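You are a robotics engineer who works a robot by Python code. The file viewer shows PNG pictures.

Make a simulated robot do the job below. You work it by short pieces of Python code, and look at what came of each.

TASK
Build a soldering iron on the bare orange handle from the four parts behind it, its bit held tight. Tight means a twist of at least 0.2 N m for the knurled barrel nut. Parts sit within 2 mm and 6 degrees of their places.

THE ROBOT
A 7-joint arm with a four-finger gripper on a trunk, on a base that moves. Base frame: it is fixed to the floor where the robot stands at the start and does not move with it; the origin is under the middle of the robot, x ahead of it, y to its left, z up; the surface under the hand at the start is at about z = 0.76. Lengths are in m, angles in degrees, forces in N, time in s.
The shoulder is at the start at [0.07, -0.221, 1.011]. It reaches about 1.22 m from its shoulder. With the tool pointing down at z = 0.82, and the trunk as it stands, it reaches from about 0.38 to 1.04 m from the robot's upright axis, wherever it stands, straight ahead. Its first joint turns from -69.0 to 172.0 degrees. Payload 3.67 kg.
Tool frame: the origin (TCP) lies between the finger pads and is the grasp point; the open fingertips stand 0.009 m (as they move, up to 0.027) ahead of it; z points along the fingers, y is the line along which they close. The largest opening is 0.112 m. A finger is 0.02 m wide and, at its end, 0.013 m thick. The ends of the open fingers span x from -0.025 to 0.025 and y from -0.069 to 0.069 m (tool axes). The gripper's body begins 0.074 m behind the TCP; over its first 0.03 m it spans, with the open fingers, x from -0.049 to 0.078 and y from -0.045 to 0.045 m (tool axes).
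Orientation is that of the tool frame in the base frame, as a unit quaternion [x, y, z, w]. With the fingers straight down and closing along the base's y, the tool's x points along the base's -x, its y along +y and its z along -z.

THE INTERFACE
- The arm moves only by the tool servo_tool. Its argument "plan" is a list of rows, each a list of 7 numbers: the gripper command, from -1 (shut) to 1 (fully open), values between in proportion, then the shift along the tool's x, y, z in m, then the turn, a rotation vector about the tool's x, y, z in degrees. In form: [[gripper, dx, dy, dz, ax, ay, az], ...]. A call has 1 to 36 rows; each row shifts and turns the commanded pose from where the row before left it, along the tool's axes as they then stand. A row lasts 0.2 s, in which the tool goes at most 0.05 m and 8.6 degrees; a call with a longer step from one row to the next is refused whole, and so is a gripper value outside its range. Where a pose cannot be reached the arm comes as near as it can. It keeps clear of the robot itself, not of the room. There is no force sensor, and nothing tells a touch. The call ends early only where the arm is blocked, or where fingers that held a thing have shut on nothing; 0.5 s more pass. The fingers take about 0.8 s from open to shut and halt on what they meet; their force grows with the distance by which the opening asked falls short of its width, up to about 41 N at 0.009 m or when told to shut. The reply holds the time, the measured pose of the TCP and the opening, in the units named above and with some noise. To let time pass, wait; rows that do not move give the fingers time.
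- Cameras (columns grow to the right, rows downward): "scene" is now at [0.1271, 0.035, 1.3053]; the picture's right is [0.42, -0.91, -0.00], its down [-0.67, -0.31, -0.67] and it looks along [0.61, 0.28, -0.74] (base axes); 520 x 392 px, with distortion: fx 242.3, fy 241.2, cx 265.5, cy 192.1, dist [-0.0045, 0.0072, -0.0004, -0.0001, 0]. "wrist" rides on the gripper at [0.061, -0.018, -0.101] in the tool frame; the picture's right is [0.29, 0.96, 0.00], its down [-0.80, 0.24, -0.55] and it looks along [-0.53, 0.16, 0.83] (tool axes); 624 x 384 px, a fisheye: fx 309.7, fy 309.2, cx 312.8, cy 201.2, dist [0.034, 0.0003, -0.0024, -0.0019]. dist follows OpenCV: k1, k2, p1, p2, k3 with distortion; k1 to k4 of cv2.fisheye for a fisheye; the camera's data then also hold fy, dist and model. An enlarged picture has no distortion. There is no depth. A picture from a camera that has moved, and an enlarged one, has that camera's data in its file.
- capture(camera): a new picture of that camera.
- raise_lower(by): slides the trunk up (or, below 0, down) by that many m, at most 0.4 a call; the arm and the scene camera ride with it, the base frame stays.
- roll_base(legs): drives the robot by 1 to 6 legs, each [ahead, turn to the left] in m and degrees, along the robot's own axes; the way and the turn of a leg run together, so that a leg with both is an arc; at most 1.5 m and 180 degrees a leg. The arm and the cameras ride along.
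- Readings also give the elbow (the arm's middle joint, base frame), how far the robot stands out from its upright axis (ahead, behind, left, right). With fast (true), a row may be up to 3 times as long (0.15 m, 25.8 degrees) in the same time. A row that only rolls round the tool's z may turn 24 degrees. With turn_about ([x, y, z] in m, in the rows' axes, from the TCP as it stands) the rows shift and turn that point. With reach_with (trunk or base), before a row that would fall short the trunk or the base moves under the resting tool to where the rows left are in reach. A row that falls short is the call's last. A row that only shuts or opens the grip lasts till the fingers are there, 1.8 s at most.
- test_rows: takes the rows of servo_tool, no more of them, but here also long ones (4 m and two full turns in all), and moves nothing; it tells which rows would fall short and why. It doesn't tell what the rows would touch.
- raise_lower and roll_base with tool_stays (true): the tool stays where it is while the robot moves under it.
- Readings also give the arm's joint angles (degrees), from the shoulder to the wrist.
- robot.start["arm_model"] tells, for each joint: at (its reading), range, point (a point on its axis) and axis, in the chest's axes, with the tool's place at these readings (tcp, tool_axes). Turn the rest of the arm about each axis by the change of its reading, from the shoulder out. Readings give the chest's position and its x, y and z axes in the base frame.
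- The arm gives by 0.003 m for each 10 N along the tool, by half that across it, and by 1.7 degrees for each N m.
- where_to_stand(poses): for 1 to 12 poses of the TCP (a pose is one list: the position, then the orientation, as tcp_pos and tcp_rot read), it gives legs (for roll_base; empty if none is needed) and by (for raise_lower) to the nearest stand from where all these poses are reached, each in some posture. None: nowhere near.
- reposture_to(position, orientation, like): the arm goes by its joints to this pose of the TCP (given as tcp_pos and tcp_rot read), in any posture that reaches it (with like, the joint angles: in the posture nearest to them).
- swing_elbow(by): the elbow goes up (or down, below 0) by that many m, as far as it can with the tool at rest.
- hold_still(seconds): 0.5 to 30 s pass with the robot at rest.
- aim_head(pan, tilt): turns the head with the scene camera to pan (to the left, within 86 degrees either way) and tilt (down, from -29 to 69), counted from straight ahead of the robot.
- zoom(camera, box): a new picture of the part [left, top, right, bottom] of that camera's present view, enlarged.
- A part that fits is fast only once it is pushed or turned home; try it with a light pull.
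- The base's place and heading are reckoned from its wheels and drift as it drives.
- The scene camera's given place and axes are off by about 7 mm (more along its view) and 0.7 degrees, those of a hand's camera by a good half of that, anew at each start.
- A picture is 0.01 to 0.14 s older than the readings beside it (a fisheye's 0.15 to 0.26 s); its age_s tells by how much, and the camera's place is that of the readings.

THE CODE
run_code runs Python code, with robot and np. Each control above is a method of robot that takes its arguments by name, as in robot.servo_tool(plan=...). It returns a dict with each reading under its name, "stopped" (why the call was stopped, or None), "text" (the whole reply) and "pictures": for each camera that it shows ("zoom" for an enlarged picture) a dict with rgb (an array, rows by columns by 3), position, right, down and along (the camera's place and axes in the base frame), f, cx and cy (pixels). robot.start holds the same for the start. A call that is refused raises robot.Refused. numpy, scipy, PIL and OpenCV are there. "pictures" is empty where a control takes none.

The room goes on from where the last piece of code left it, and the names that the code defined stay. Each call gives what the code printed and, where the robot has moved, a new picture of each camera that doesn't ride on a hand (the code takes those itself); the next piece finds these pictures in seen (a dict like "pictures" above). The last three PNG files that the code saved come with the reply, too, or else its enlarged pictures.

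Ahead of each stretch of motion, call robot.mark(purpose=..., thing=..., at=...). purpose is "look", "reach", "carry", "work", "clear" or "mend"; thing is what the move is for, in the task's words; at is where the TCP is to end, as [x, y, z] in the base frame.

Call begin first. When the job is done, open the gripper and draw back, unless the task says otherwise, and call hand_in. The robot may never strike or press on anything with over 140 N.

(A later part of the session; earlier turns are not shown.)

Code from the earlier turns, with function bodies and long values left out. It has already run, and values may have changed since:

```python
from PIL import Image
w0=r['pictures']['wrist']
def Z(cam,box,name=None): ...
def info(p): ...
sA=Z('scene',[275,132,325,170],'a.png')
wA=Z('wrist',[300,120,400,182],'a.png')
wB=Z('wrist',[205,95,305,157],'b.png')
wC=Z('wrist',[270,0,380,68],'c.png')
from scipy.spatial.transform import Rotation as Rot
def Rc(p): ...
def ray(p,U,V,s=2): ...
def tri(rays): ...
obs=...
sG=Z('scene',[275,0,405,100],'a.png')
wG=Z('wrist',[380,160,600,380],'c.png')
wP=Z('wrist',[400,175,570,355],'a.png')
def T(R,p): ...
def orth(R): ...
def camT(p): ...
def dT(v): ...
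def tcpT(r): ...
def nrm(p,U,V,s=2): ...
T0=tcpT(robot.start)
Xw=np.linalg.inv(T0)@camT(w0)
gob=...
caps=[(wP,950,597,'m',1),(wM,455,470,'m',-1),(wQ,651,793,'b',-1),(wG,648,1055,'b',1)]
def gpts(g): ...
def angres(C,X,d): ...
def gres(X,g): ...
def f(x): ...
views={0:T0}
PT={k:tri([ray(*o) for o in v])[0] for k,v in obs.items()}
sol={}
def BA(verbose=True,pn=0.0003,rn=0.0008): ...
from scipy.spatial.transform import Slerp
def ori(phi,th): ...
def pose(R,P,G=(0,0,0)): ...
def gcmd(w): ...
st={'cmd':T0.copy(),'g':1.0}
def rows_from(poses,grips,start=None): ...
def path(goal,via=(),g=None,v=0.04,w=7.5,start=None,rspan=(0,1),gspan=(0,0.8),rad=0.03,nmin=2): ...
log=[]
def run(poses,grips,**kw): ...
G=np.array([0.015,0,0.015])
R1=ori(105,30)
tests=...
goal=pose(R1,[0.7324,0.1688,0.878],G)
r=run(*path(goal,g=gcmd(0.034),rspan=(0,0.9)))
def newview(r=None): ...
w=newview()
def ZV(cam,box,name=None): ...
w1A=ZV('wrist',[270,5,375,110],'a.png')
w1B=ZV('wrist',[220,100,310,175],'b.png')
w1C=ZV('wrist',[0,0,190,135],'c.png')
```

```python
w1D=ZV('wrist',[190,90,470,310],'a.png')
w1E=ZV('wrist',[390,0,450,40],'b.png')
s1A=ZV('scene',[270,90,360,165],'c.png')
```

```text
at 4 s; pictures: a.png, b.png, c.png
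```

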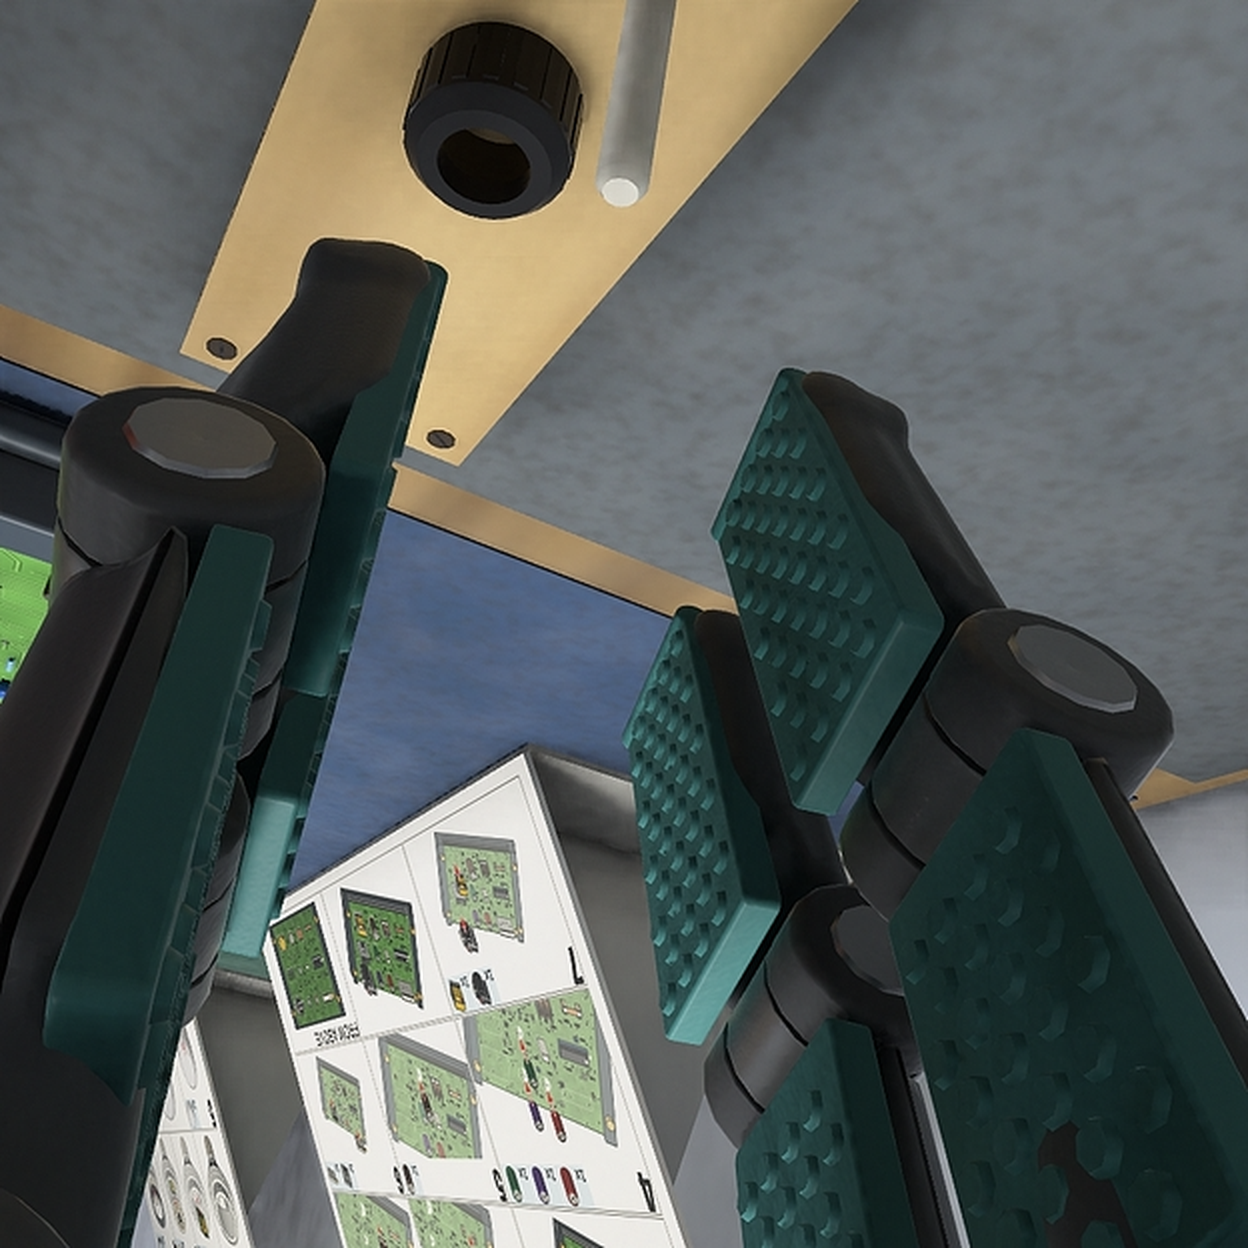

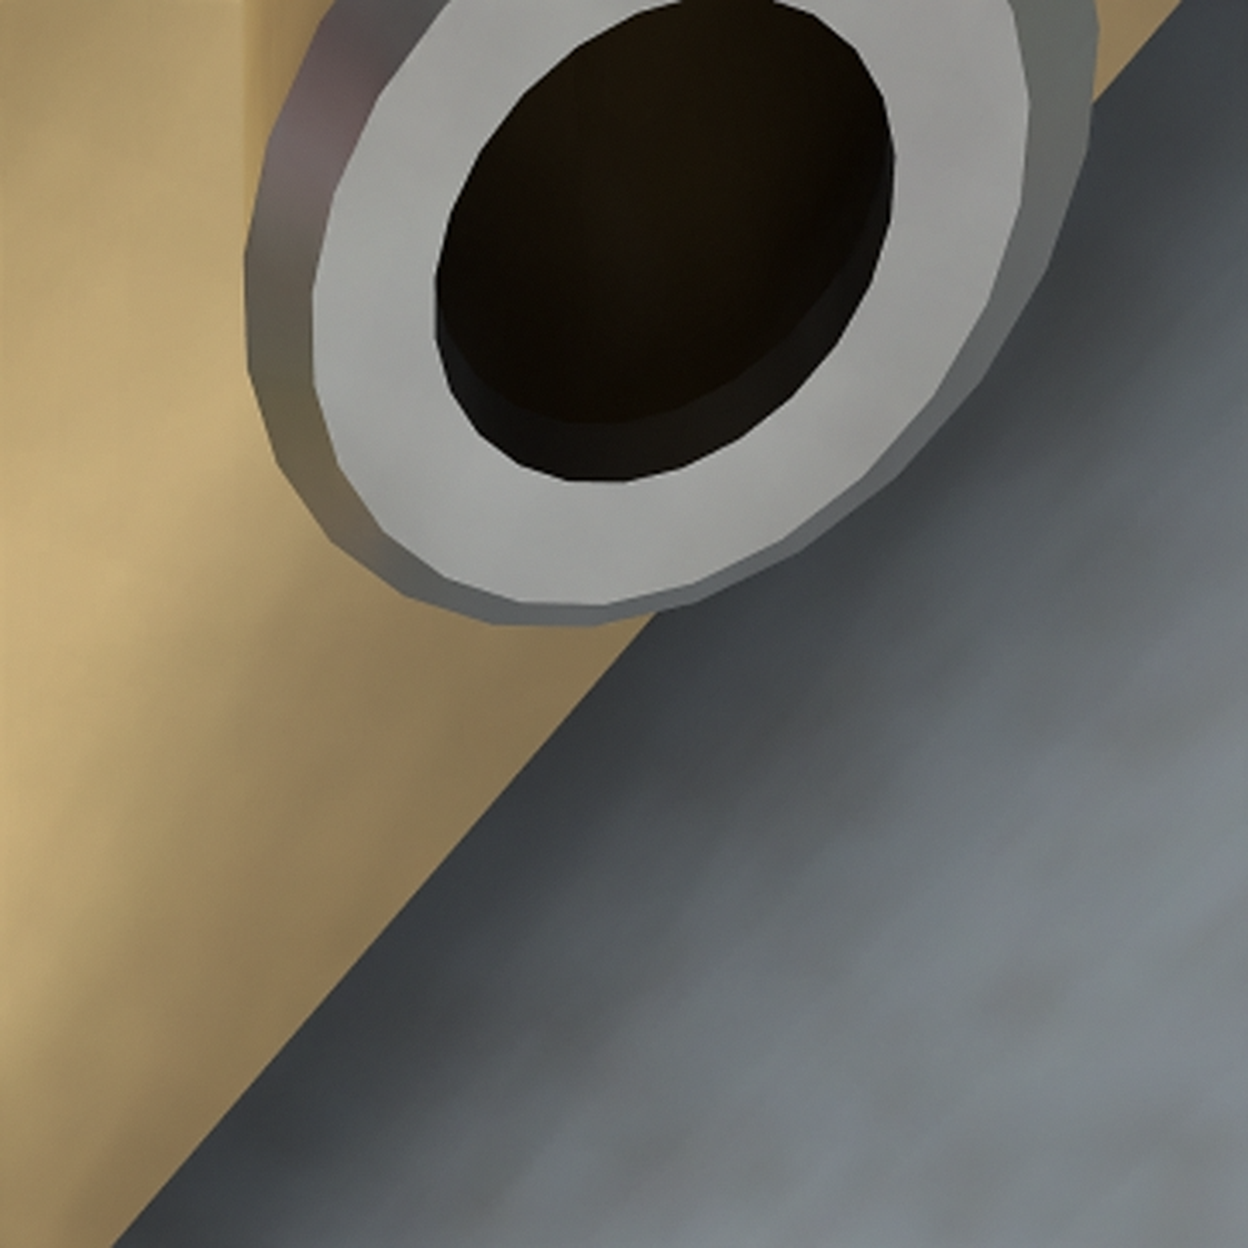

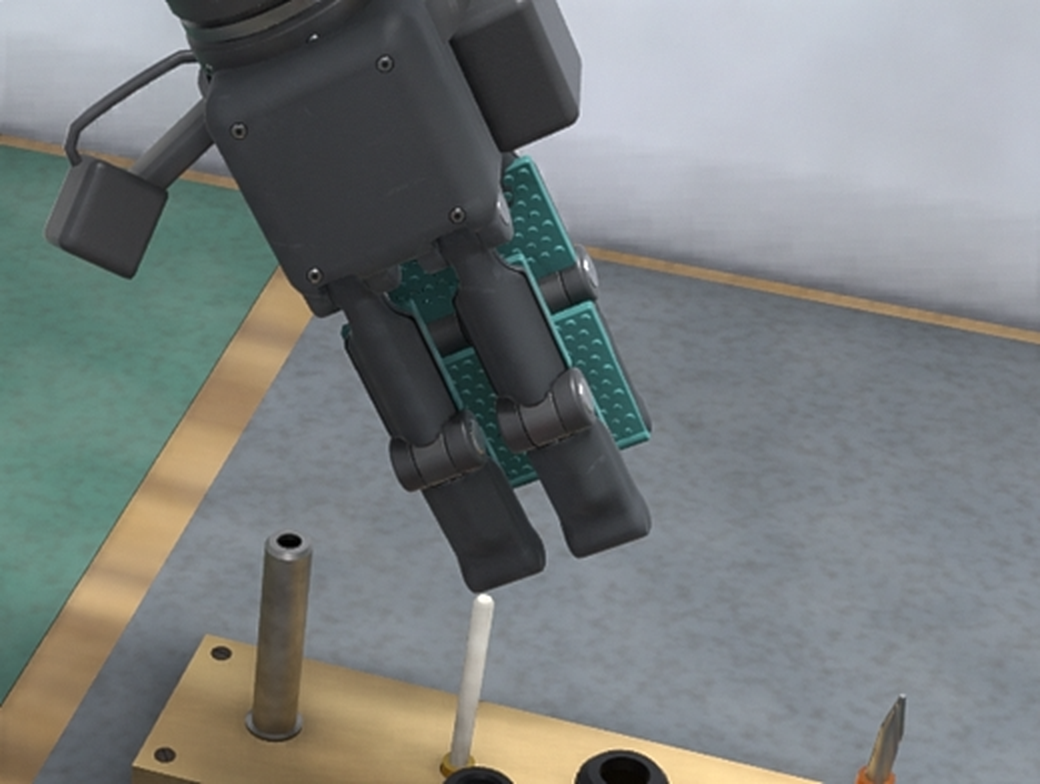

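```python
def avgT(Ts,wts=None):
    wts=np.ones(len(Ts)) if wts is None else np.array(wts,float)
    return T(Rot.from_matrix([t[:3,:3] for t in Ts]).mean(wts).as_matrix(),np.average([t[:3,3] for t in Ts],axis=0,weights=wts))
w1=w
Xw=avgT([np.linalg.inv(T0)@camT(w0),np.linalg.inv(st['meas'])@camT(w1),np.linalg.inv(st['cmd'])@camT(w1)]); Xw[:3,3]=[0.0611,-0.0183,-0.1013]
views[0]=avgT([T0,camT(w0)@np.linalg.inv(Xw)])
views[1]=avgT([st['meas'],camT(w1)@np.linalg.inv(Xw),st['cmd']])
obs['heater_tip']=[(sA,757,312),(wA,227,751),(w1A,713,1100)]
obs['heater_collar'].append((w1A,843,306)); obs['nut_top'].append((w1A,393.5,1042))
for k,U,V in [('scr_nr',256,580),('scr_fr',970,875),('c_nr',120,591),('c_fr',1029,962)]: obs[k].append((w1B,U,V))
for k,U,V in [('b_nl',627,377),('b_fl',981,613),('b_fr',1002,957),('h_top',403,1124)]: obs[k].append((w1C,U,V))
obs['barrel_top'].append((w1E,661,250))
midcaps=[(w1D,(200,432),(1074,663),0.0345)]
def hitx(X,d,x):
    D=X[:3,:3]@d; return X[:3,3]+D*(x-X[0,3])/D[0]
def gres(X,g):
    out=[]
    for i,(o,P) in enumerate(zip(gob+caps,gpts(g))):
        out+=list(angres(X,P,nrm(*o[:3]))/(0.002 if i<len(gob)+3 else 0.008))
    out+=[(g[0]-0.015)/0.0003,(g[2]-0.056)/0.0007,(g[3]-0.006)/0.0015,(g[5]-g[2])/0.0005]
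    for p,a,b,op in midcaps:
        A=hitx(X,nrm(p,*a),g[6]); B=hitx(X,nrm(p,*b),g[6])
        L0=np.hypot(g[7]-g[10],g[8]-g[11]); L1=np.hypot((B[1]-A[1])/2-g[10],(A[2]+B[2])/2-g[11])
        out+=[(A[1]+B[1])/0.0003,(A[2]-B[2])/0.0004,(L0-L1)/0.0004,((2*g[7]-(B[1]-A[1]))-(0.112-op))/0.0005]
    return out
BA(pn=0.0004,rn=0.001)
```

```text
cost 28.907102488465775 wrist [-0.0007 -0.0054  0.0033] [-0.3082 -0.225  -0.1553] [0.0003 0.001  0.0014] 
scene [ 0.0031 -0.0036  0.0063] [-0.2259 -0.938   0.1424] 
g [ 0.0151  0.0064  0.0569  0.0026 -0.0367  0.057   0.0262  0.0694 -0.0433  0.0258  0.028  -0.0812] cam [ 0.0635 -0.0198 -0.0956]
view 0 [ 0.0001  0.0005 -0.0006] [-0.1069  0.0143  0.0655]
view 1 [ 0.     -0.      0.0001] [-0.0196 -0.0157  0.0101]
barrel_top [0.7286 0.2285 0.8488] [0.0006 0.0009 0.0016]
barrel_base [0.7286 0.2285 0.779 ] [0.0006 0.001  0.0018]
heater_tip [0.7316 0.1682 0.8441] [0.0005 0.0009 0.0015]
heater_collar [0.7316 0.1682 0.7817] [0.0006 0.0009 0.0017]
scr_nl [0.7002 0.2541 0.7786] [0.0007 0.0011 0.0017]
c_nl [0.6918 0.2617 0.7786] [0.0007 0.0011 0.0017]
c_fl [0.762  0.2652 0.7786] [0.0007 0.0012 0.0017]
c_nl_b [0.6917 0.2618 0.7627] [0.0007 0.0011 0.0018]
nut_top [0.7314 0.1174 0.7953] [0.0006 0.0009 0.0016]
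bit_tip [0.7376 0.0478 0.8443] [0.0007 0.001  0.0017]
bit_sh [0.7376 0.0478 0.8144] [0.0007 0.0011 0.0018]
scr_nr [0.7117 0.0194 0.7787] [0.0007 0.0012 0.0017]
scr_fr [0.7658 0.022  0.7786] [0.0007 0.0012 0.0017]
c_fr [0.7743 0.0146 0.7785] [0.0007 0.0012 0.0017]
h_top [0.5924 0.1312 0.8964] [0.0008 0.0009 0.0014]
h_flange [0.5922 0.1311 0.8798] [0.0008 0.0009 0.0016]
b_fl [0.617  0.1686 0.7745] [0.0008 0.0009 0.0016]
b_fr [0.6206 0.0964 0.7744] [0.0008 0.001  0.0016]
b_nl [0.5648 0.166  0.7745] [0.001  0.0009 0.0016]
b_nr [0.5685 0.0938 0.7745] [0.001  0.001  0.0016]
c_nr [0.7041 0.0111 0.7785] [0.0007 0.0012 0.0017]
[]
at 4 s; pictures: none, as the robot has not moved
```

```python
def C_of(p): return sol['V'].get(p['view'],views.get(p['view']))@sol['X'] if p['cam']=='wrist' else camT(p)@sol['S']
def hit(C,d,ax,val):
    D=C[:3,:3]@d; return C[:3,3]+D*(val-C[ax,3])/D[ax]
def onz(p,U,V,z): return hit(C_of(p),nrm(p,U,V),2,z)
def proj(p,P,C=None,s=2):
    C=C_of(p) if C is None else C; q=(np.atleast_2d(P)-C[:3,3])@C[:3,:3]
    return np.c_[(q[:,0]/q[:,2]*p['f']+p['cx']+0.5)*s-0.5,(q[:,1]/q[:,2]*p['f']+p['cy']+0.5)*s-0.5]
def circ(p,pts,z):
    Q=np.array([onz(p,*u,z) for u in pts])[:,:2]
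    a=np.linalg.lstsq(np.c_[2*Q,np.ones(len(Q))],(Q**2).sum(1),rcond=None)[0]; return a[:2],round(2000*np.sqrt(a[2]+a[:2]@a[:2]),2)
X=sol['X']
for u in [(786,369),(711,531),(680,607),(622,738),(908,617),(793,805)]: print('pad',hit(X,nrm(w1D,*u),1,0.018))
for u in [(342,117),(218,296),(163,378),(63,522)]: print('open pad',hit(X,nrm(wP,*u),1,0.057))
print('mid',hitx(X,nrm(w1D,200,432),0.0262),hitx(X,nrm(w1D,1074,663),0.0262))
Cs=np.linalg.inv(sol['V'][1])@C_of(s1A)
print('scene far pad tip',hit(Cs,nrm(s1A,651,438),1,0.018),'caps',hit(Cs,nrm(s1A,577,397),1,-0.0305),hit(Cs,nrm(s1A,588,275),1,0.0305))
Cs=np.linalg.inv(sol['V'][0])@C_of(sG)
for x in (0.02,0.025,0.028): print('palm',hit(Cs,nrm(sG,383,337),0,x),hit(Cs,nrm(sG,548,357),0,x),'lug',hit(Cs,nrm(sG,588,384),0,x), 'wrist palm edge',hit(X,nrm(wG,100,920),0,x))
print('tips',hit(Cs,nrm(sG,628,758),0,0.025),hit(Cs,nrm(sG,185,674),0,0.025))
print('collar',circ(w1A,[(753,297),(935,310),(843,213),(890,380)],PT['heater_collar'][2]))
print('rod',circ(w1A,[(790,297),(896,305),(843,251)],PT['heater_collar'][2]), circ(w1A,[(671,1098),(756,1102),(713,1067),(714,1134)],PT['heater_tip'][2]))
print('nut hole',circ(w1A,[(285,1025),(504,1050),(385,949),(410,1128)],PT['nut_top'][2]),'top',circ(w1A,[(238,1010),(553,1060),(380,907),(420,1162)],PT['nut_top'][2]))
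for dz in (0.003,0.004,0.005): print('nut shoulder',dz,circ(w1A,[(205,970),(596,1040),(380,840)],PT['nut_top'][2]-dz))
print('nut base',circ(w1A,[(246,800),(618,850),(415,699)],0.7783))
print('barrel hole',circ(w1E,[(435,310),(895,160),(600,483),(580,46)],PT['barrel_top'][2]),circ(w1E,[(244,262),(1098,30),(545,626),(980,385)],PT['barrel_top'][2]-0.0015))
for dz in (0.002,0.003,0.004): print('lip',dz,np.linalg.norm(onz(w1E,640,420,PT['barrel_top'][2]-dz)[:2]-PT['barrel_top'][:2]))
print('flange',circ(wA,[(642,622),(799,606),(725,546)],0.7795))
print('bit',circ(wB,[(253,685),(350,700),(298,645),(320,738)],PT['bit_sh'][2]),circ(wB,[(275,678),(332,698),(300,663)],PT['bit_sh'][2]))
print('nipple',circ(wC,[(547,752),(697,745),(622,663),(622,835)],0.8964),circ(wC,[(557,752),(688,745),(622,673),(622,823)],0.8954),circ(wC,[(505,745),(738,742),(620,880)],0.8954))
print('hflange',circ(wC,[(393,730),(839,715),(620,468),(615,980)],0.8798))
for dz in (0.015,0.02,0.025,0.03): print('depth',dz,np.linalg.norm(onz(wC,617,805,0.8964-dz)[:2]-PT['h_top'][:2]))
```

```text
pad [0.0246 0.018  0.0239]
pad [0.004  0.018  0.0253]
pad [-0.006   0.018   0.0246]
pad [-0.0266  0.018   0.0249]
pad [ 0.026   0.018  -0.0242]
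pad [ 0.0067  0.018  -0.0229]
open pad [0.0246 0.057  0.0063]
open pad [0.0048 0.057  0.0063]
open pad [-0.0053  0.057   0.0061]
open pad [-0.0256  0.057   0.0061]
mid [ 0.0262 -0.0306 -0.0252] [ 0.0262  0.0305 -0.0248]
scene far pad tip [-0.0263  0.018   0.0236] caps [-0.025  -0.0305 -0.0257] [-0.026   0.0305 -0.0246]
palm [ 0.02    0.0185 -0.076 ] [ 0.02   -0.0192 -0.0764] lug [ 0.02   -0.0291 -0.0722] wrist palm edge [ 0.02    0.0082 -0.0757]
palm [ 0.025   0.0172 -0.0775] [ 0.025  -0.02   -0.0779] lug [ 0.025  -0.0298 -0.0737] wrist palm edge [ 0.025  0.005 -0.078]
palm [ 0.028   0.0165 -0.0784] [ 0.028  -0.0205 -0.0788] lug [ 0.028  -0.0303 -0.0747] wrist palm edge [ 0.028   0.0031 -0.0794]
tips [ 0.025 -0.059  0.006] [0.025  0.0572 0.0064]
collar (array([0.7316, 0.1682]), np.float64(10.2))
rod (array([0.7316, 0.1682]), np.float64(6.05)) (array([0.7317, 0.1681]), np.float64(4.04))
nut hole (array([0.7315, 0.1175]), np.float64(15.36)) top (array([0.7315, 0.1176]), np.float64(21.94))
nut shoulder 0.003 (array([0.7313, 0.1175]), np.float64(27.42))
nut shoulder 0.004 (array([0.7316, 0.1166]), np.float64(27.59))
nut shoulder 0.005 (array([0.7319, 0.1157]), np.float64(27.77))
nut base (array([0.7313, 0.1173]), np.float64(27.64))
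barrel hole (array([0.7286, 0.2285]), np.float64(7.74)) (array([0.7286, 0.2285]), np.float64(14.47))
lip 0.002 0.0038303120457058664
lip 0.003 0.004347265416253981
lip 0.004 0.00486519693706175
flange (array([0.7289, 0.2286]), np.float64(18.28))
bit (array([0.7376, 0.0478]), np.float64(10.28)) (array([0.7374, 0.0479]), np.float64(6.14))
nipple (array([0.5927, 0.1312]), np.float64(12.22)) (array([0.5926, 0.1313]), np.float64(10.7)) (array([0.5927, 0.1312]), np.float64(19.04))
hflange (array([0.5928, 0.1313]), np.float64(38.3))
depth 0.015 0.005573643376215562
depth 0.02 0.006039732163906406
depth 0.025 0.006509766211126284
depth 0.03 0.006982948877130604
at 4 s; pictures: none, as the robot has not moved
```

```python
def newview(save=True):
    p=robot.capture(camera='wrist')['pictures']['wrist']
    v=max(views)+1; Tc=camT(p)@np.linalg.inv(Xw); views[v]=avgT([Tc,st['meas'],st['cmd']]); st['view']=v
    print('view',v,'cam-derived err',np.round(1000*(Tc[:3,3]-st['cmd'][:3,3]),2))
    if save: Image.fromarray(p['rgb']).resize((1248,768),Image.LANCZOS).save('w.png')
    return p
goal=pose(R1,[0.7314,0.1684,0.827],G)
robot.mark(purpose='reach',thing='white heater',at=goal[:3,3].tolist())
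r=run(*path(goal,g=gcmd(0.02),v=0.018))
w2=newview()
w2A=ZV('wrist',[270,50,390,200],'a.png')
s2A=ZV('scene',[280,120,350,175],'b.png')
```

```text
stopped None | t 4.8 tcp [0.733, 0.1636, 0.8476] err mm [0.18 0.5  0.11] rot err [-0.03  0.09  0.12] open 0.0199 q [121.8, -8.7, 52.3, 82.2, 115.8, 84.4, -32.2]
view 2 cam-derived err [-0.51 -0.35  0.37]
at 5 s; pictures: scene, w.png, a.png, b.png
```

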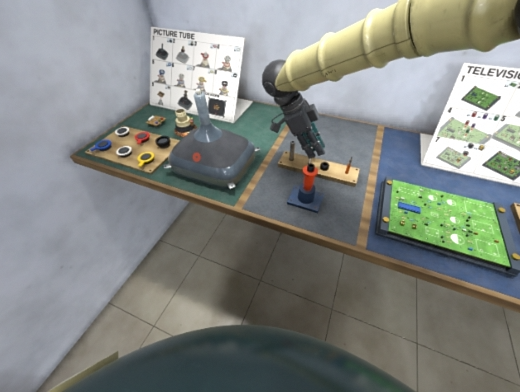

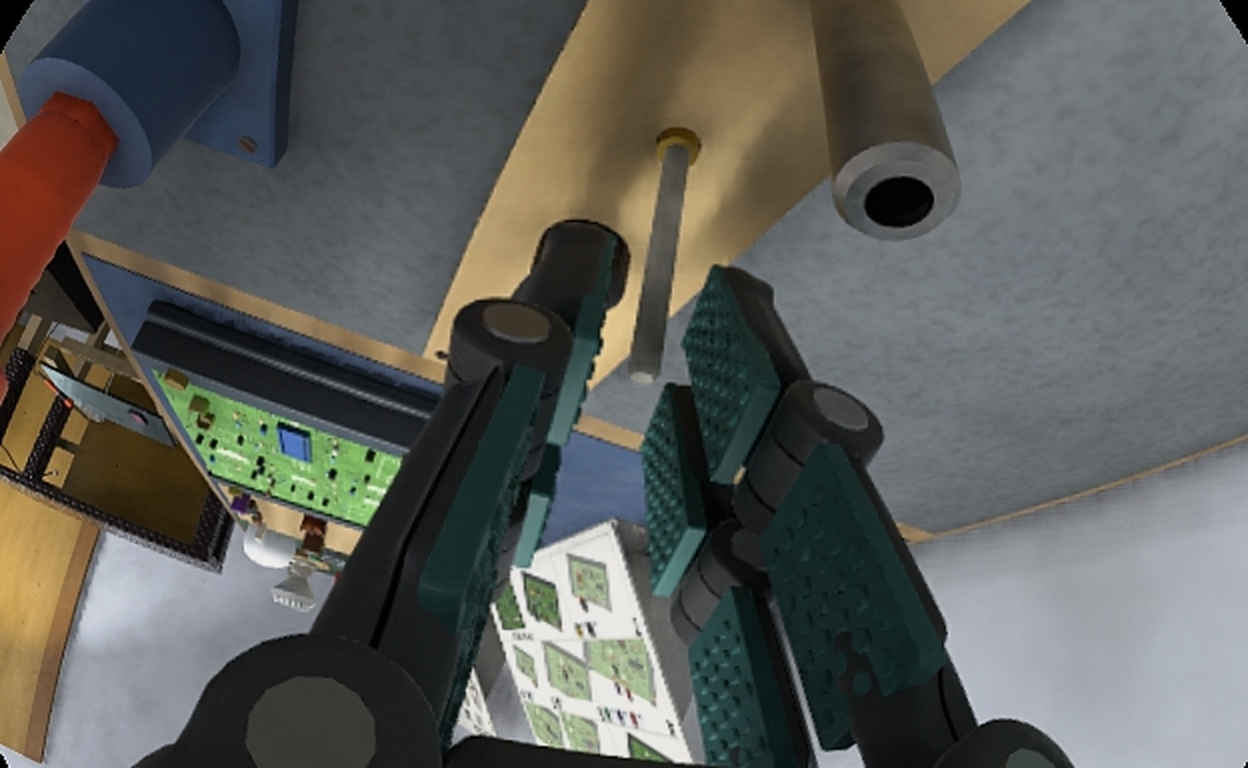

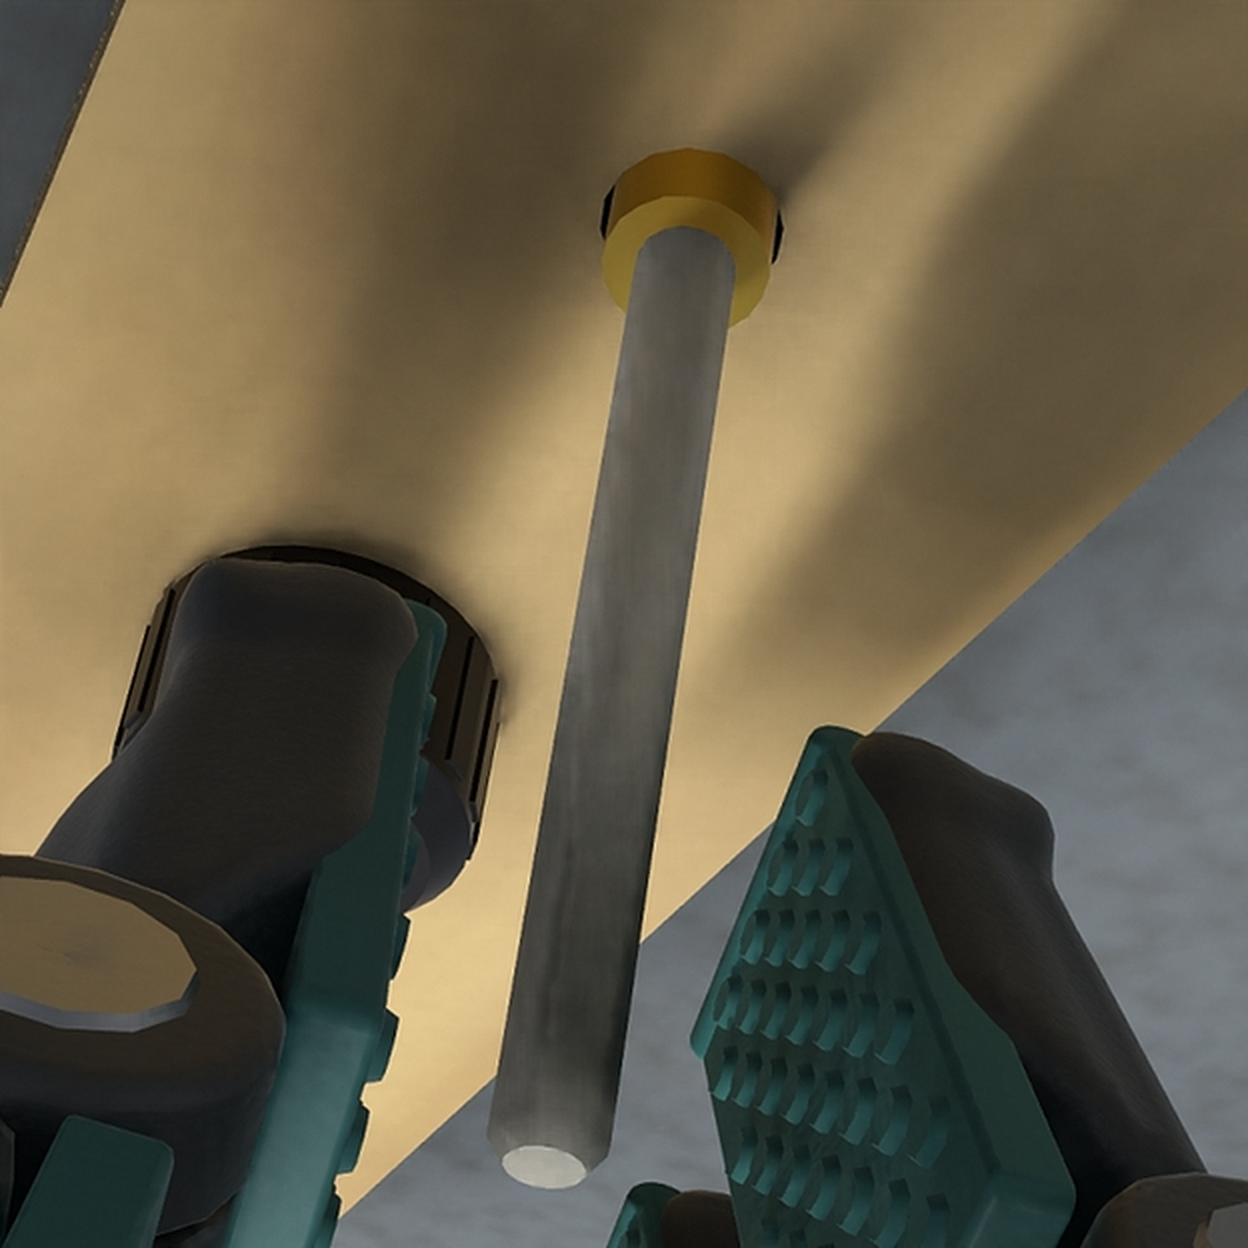

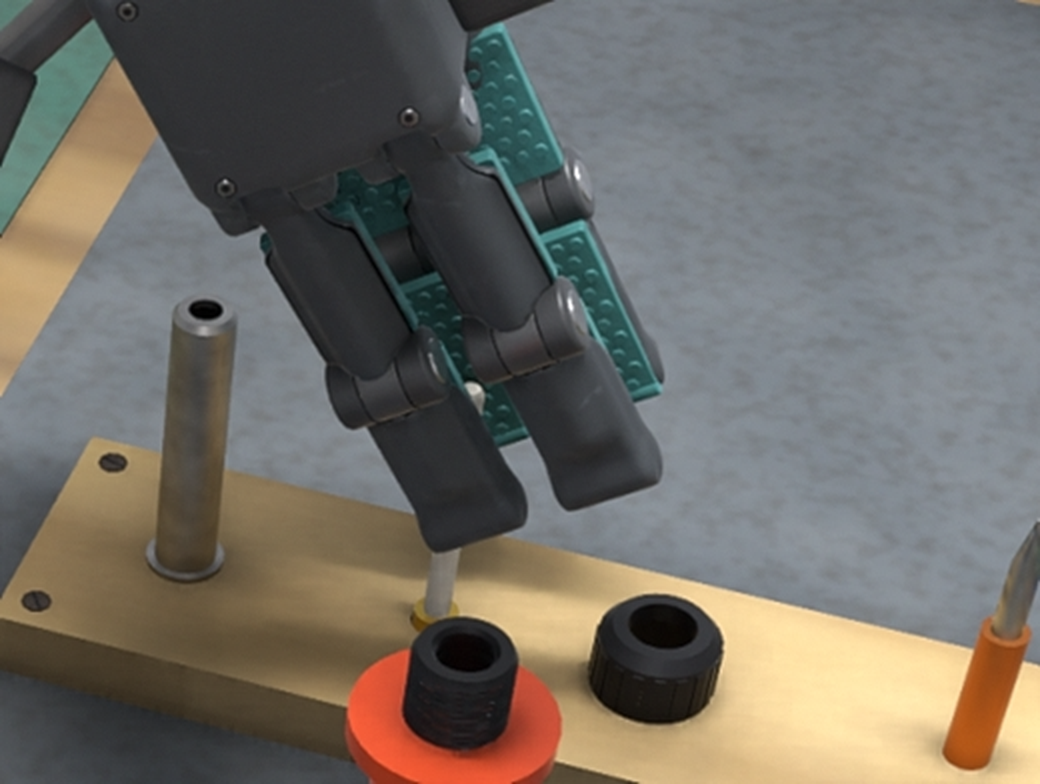

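```python
w2B=ZV('wrist',[405,55,495,130],'a.png')
w2C=ZV('wrist',[60,0,170,95],'b.png')
w2D=ZV('wrist',[205,130,450,240],'c.png')
```

```text
at 5 s; pictures: a.png, b.png, c.png
```

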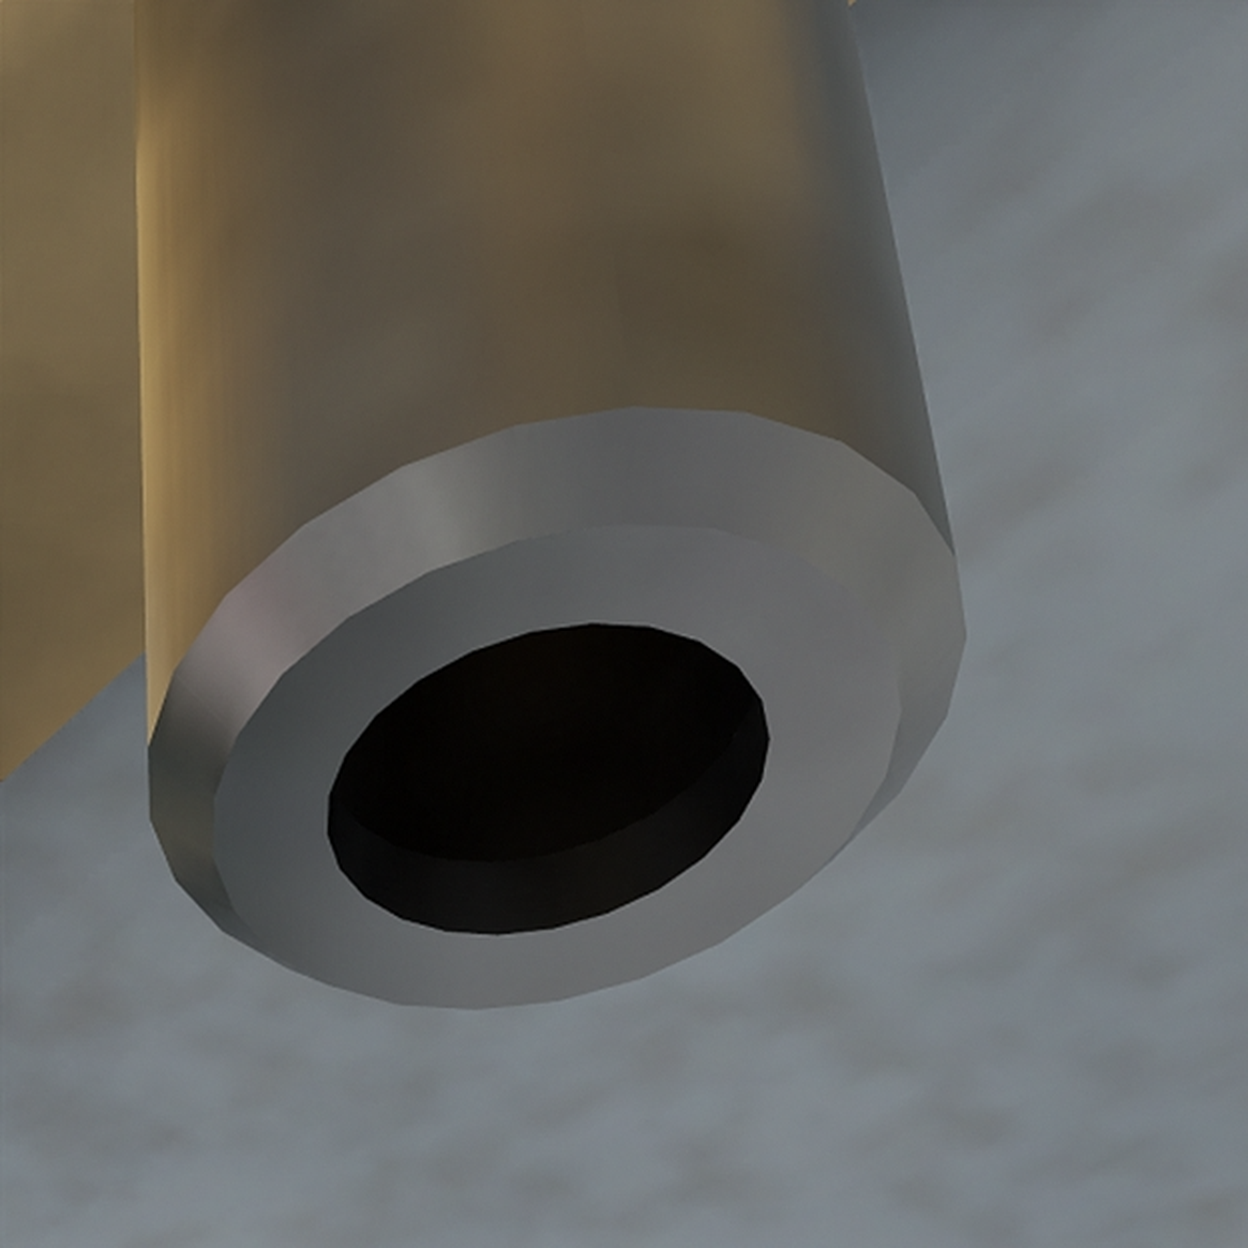

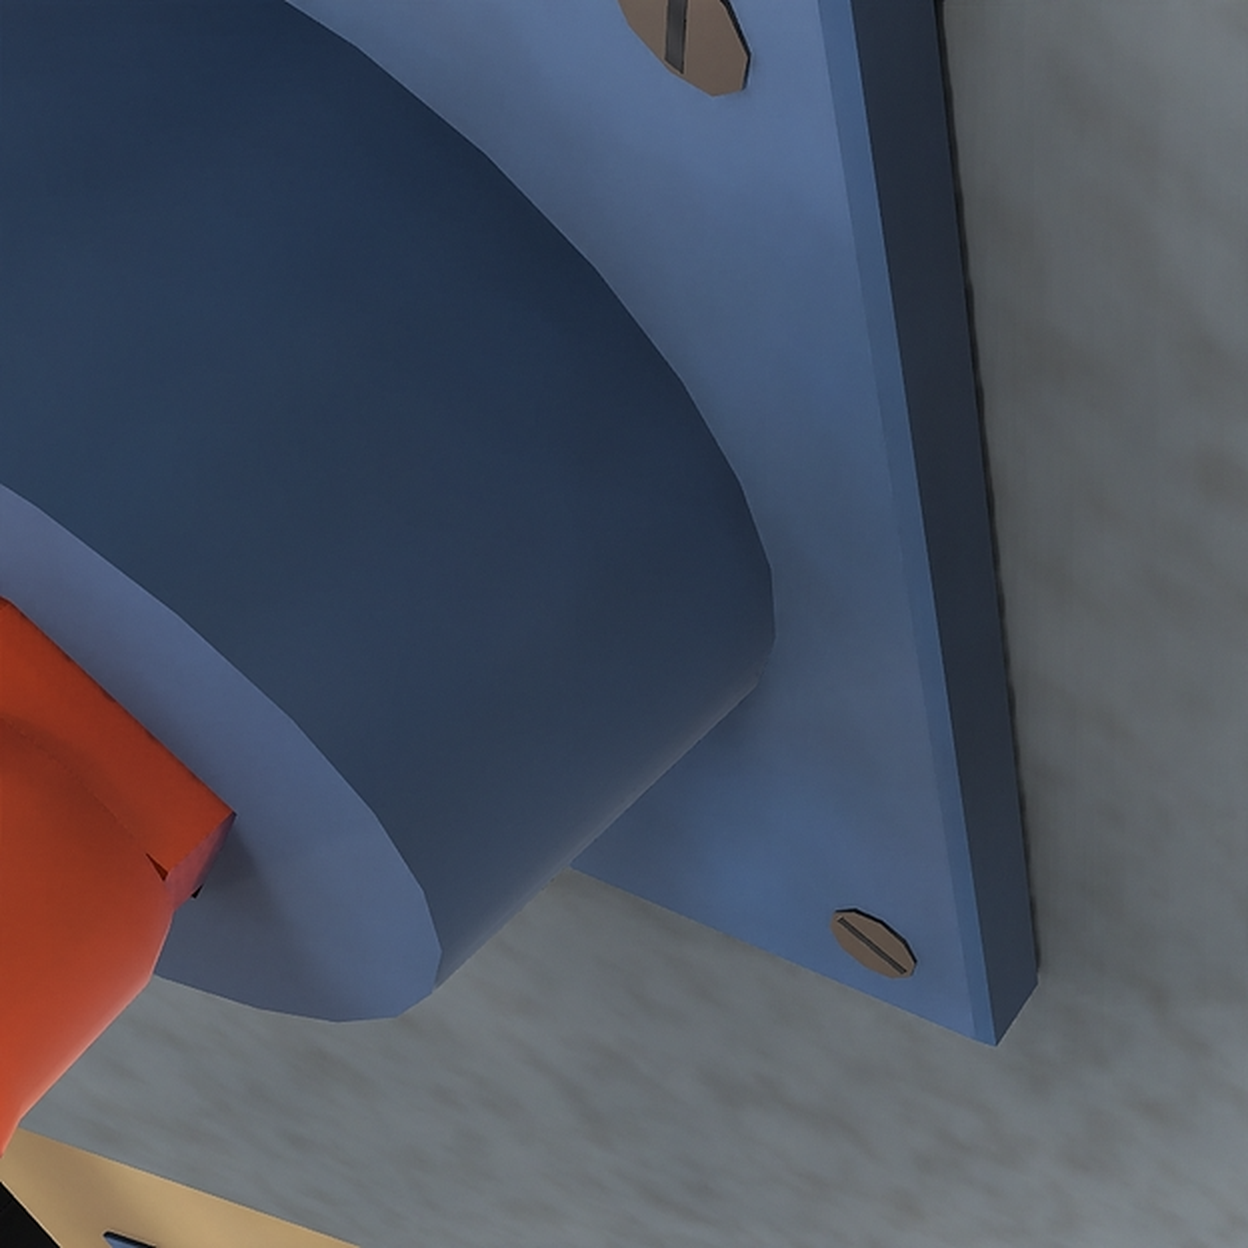

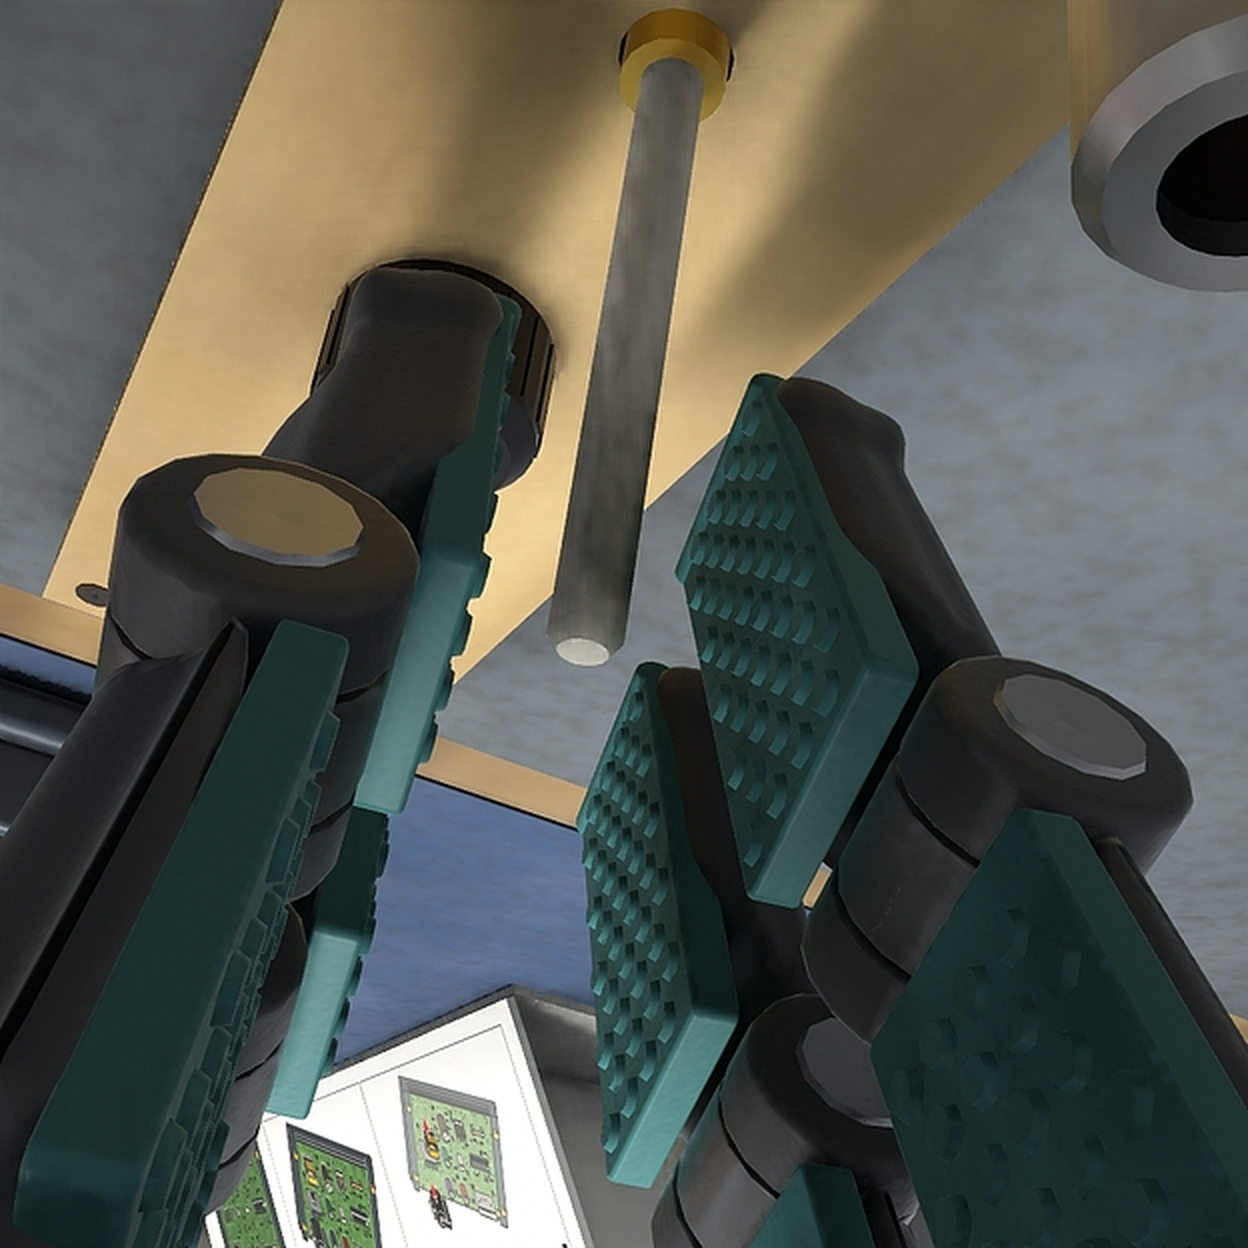

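```python
def cobs(p,pts,z):
    c,d=circ(p,pts,z); print('circle',c,d); u=proj(p,np.r_[c,z])[0]; return (p,u[0],u[1])
obs['barrel_top'].append(cobs(w2B,[(328,828),(770,738),(593,623),(500,934),(400,917),(700,641)],0.8488))
obs['heater_tip'].append((w2A,544,1167))
obs['heater_collar'].append(cobs(w2A,[(602,260),(771,275),(690,196),(730,328)],0.7817))
obs['b_fr'].append((w2C,872,945)); obs['c_nr'].append((w2D,43,598))
midcaps.append((w2D,(278,511),(1068,719),0.0199))
BA(pn=0.0004,rn=0.001)
for k in ('heater_tip','heater_collar'): print(k,np.linalg.inv(sol['V'][2])@np.r_[PT[k],1])
print(sol['V'][2][:3,3]-st['cmd'][:3,3],np.degrees(Rot.from_matrix(sol['V'][2][:3,:3]@st['cmd'][:3,:3].T).as_rotvec()))
```

```text
circle [0.7274 0.2302] 7.67
circle [0.7306 0.1701] 10.09
cost 34.47133007101859 wrist [-0.0007 -0.0054  0.0038] [-0.2273 -0.202  -0.1283] [0.0003 0.001  0.0014] 
scene [ 0.0028 -0.0041  0.0061] [-0.3089 -0.9594  0.1892] 
g [ 0.0151  0.0064  0.0568  0.0029 -0.0364  0.0568  0.026   0.0694 -0.0428  0.0256  0.028  -0.0808] cam [ 0.0632 -0.0197 -0.0952]
view 0 [ 0.0002  0.0007 -0.0007] [-0.1037  0.0004  0.0764]
view 1 [ 0.0007 -0.0002 -0.0001] [-0.01   -0.0095 -0.0106]
view 2 [-0.0007  0.0002  0.0002] [-0.0111 -0.0013  0.0187]
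barrel_top [0.7285 0.2288 0.848 ] [0.0005 0.0009 0.0014]
barrel_base [0.7285 0.2288 0.7781] [0.0005 0.0009 0.0016]
heater_tip [0.7314 0.1685 0.8435] [0.0004 0.0009 0.0014]
heater_collar [0.7314 0.1685 0.7807] [0.0005 0.0009 0.0015]
scr_nl [0.7001 0.2545 0.7775] [0.0006 0.001  0.0015]
c_nl [0.6916 0.2622 0.7775] [0.0006 0.001  0.0015]
c_fl [0.7619 0.2657 0.7775] [0.0007 0.0011 0.0015]
c_nl_b [0.6916 0.2623 0.7617] [0.0006 0.001  0.0017]
nut_top [0.7312 0.1177 0.7944] [0.0005 0.0009 0.0015]
bit_tip [0.7374 0.048  0.8435] [0.0007 0.001  0.0016]
bit_sh [0.7374 0.048  0.8135] [0.0007 0.001  0.0017]
scr_nr [0.7115 0.0196 0.7776] [0.0006 0.0011 0.0015]
scr_fr [0.7657 0.0222 0.7776] [0.0006 0.0011 0.0015]
c_fr [0.7742 0.0148 0.7775] [0.0006 0.0011 0.0015]
h_top [0.5922 0.1315 0.8959] [0.0007 0.0009 0.0014]
h_flange [0.592  0.1315 0.8792] [0.0007 0.0009 0.0015]
b_fl [0.6166 0.169  0.7738] [0.0006 0.0009 0.0015]
b_fr [0.6202 0.0968 0.7737] [0.0006 0.0009 0.0015]
b_nl [0.5644 0.1664 0.7739] [0.0008 0.0009 0.0015]
b_nr [0.5681 0.0941 0.7738] [0.0008 0.0009 0.0015]
c_nr [0.704  0.0113 0.7775] [0.0006 0.0011 0.0015]
[]
heater_tip [ 0.0076 -0.      0.0007  1.    ]
heater_collar [0.039  0.0001 0.055  1.    ]
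[ 0.0002 -0.0006  0.0003] [-0.0113  0.0509  0.0574]
at 5 s; pictures: none, as the robot has not moved
```

```python
r=run([st['cmd']],[-1.0])
w3=newview(False)
w3A=ZV('wrist',[270,50,390,200],'a.png')
s3A=ZV('scene',[280,120,350,175],'b.png')
```

```text
stopped None | t 5.3 tcp [0.7332, 0.1636, 0.8474] err mm [ 0.38  0.5  -0.09] rot err [0.04 0.18 0.1 ] open 0.0058 q [121.7, -8.7, 52.3, 82.1, 115.8, 84.4, -32.2]
view 3 cam-derived err [-0.26 -0.33  0.11]
at 5 s; pictures: scene, a.png, b.png
```

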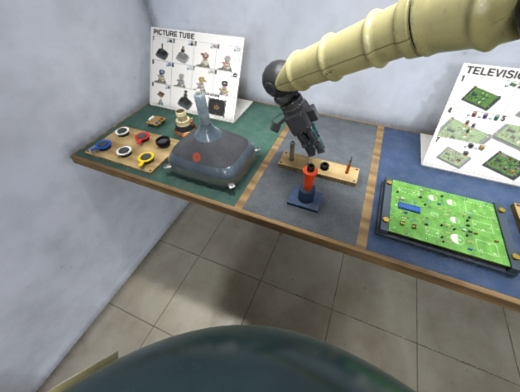

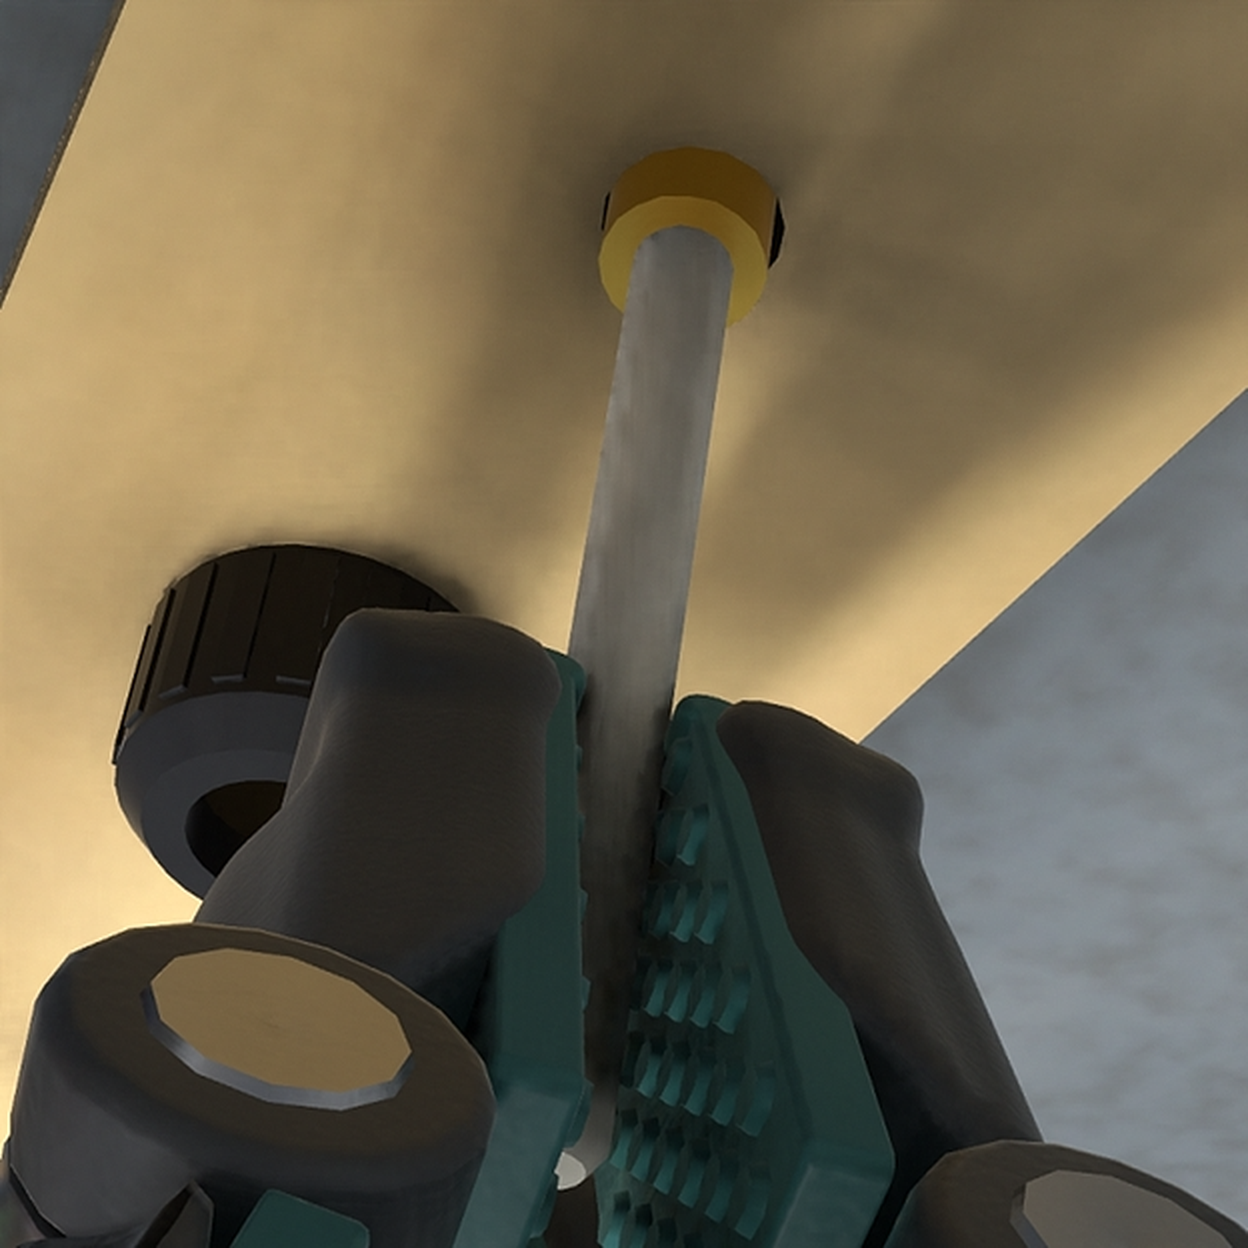

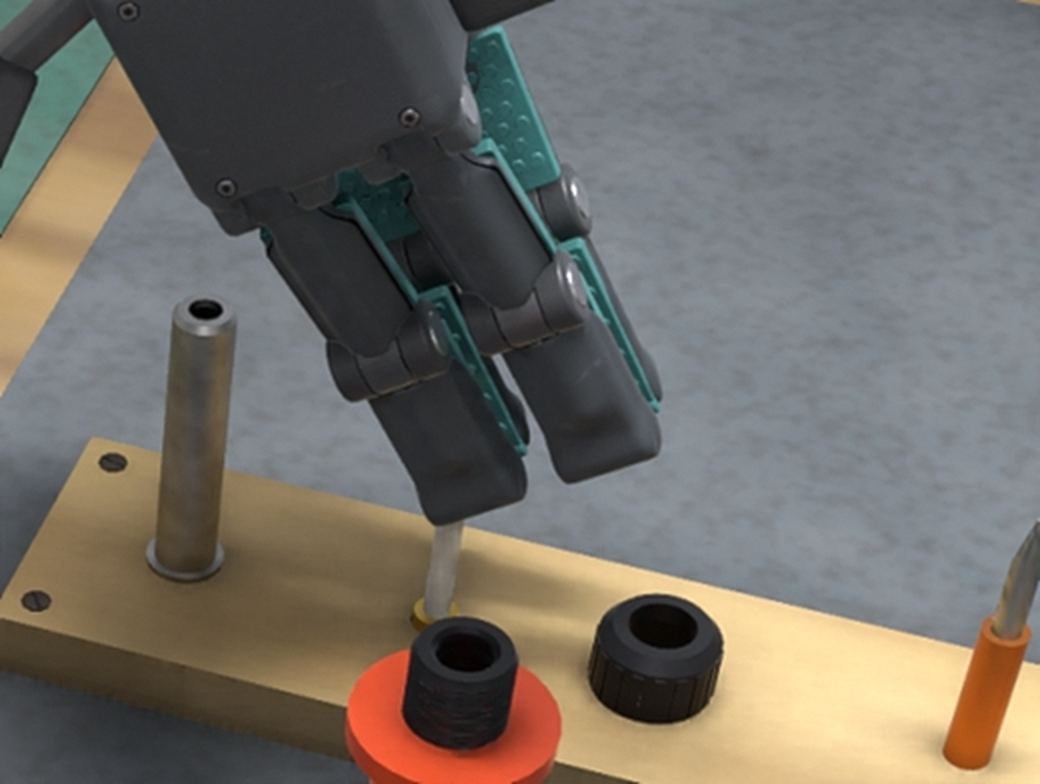

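```python
Gc=np.array([0.039,-0.0001,0.055]); H=PT['h_top'].copy()
goal=pose(R1,H+[0,0,0.027],Gc); A=st['cmd'][:3,3]
robot.mark(purpose='carry',thing='white heater',at=pose(R1,H,Gc)[:3,3].tolist())
def up(dz,A=None,dx=0,dy=0):
    M=(st['cmd'] if A is None else A).copy(); M[:3,3]+=[dx,dy,dz]; return M
pre=[up(0.006),up(0.018)]
ps,gs=path(goal,via=[A+[0,0,0.07],goal[:3,3]+[0.045,0.012,0.03],goal[:3,3]+[0,0,0.02]],start=pre[-1],v=0.04)
r=run(pre+ps,[-1]*2+gs)
w4=newview()
w4A=ZV('wrist',[300,15,390,95],'a.png')
s4A=ZV('scene',[292,145,332,180],'b.png')
```

```text
stopped None | t 7.8 tcp [0.5954, 0.1239, 0.9903] err mm [ 1.48 -1.57  0.29] rot err [-0.01  0.15 -0.32] open 0.0058 q [137.7, -0.5, 60.5, 100.9, 124.5, 88.7, -26.0]
view 4 cam-derived err [ 0.73 -0.55 -0.52]
at 8 s; pictures: scene, w.png, a.png, b.png
```

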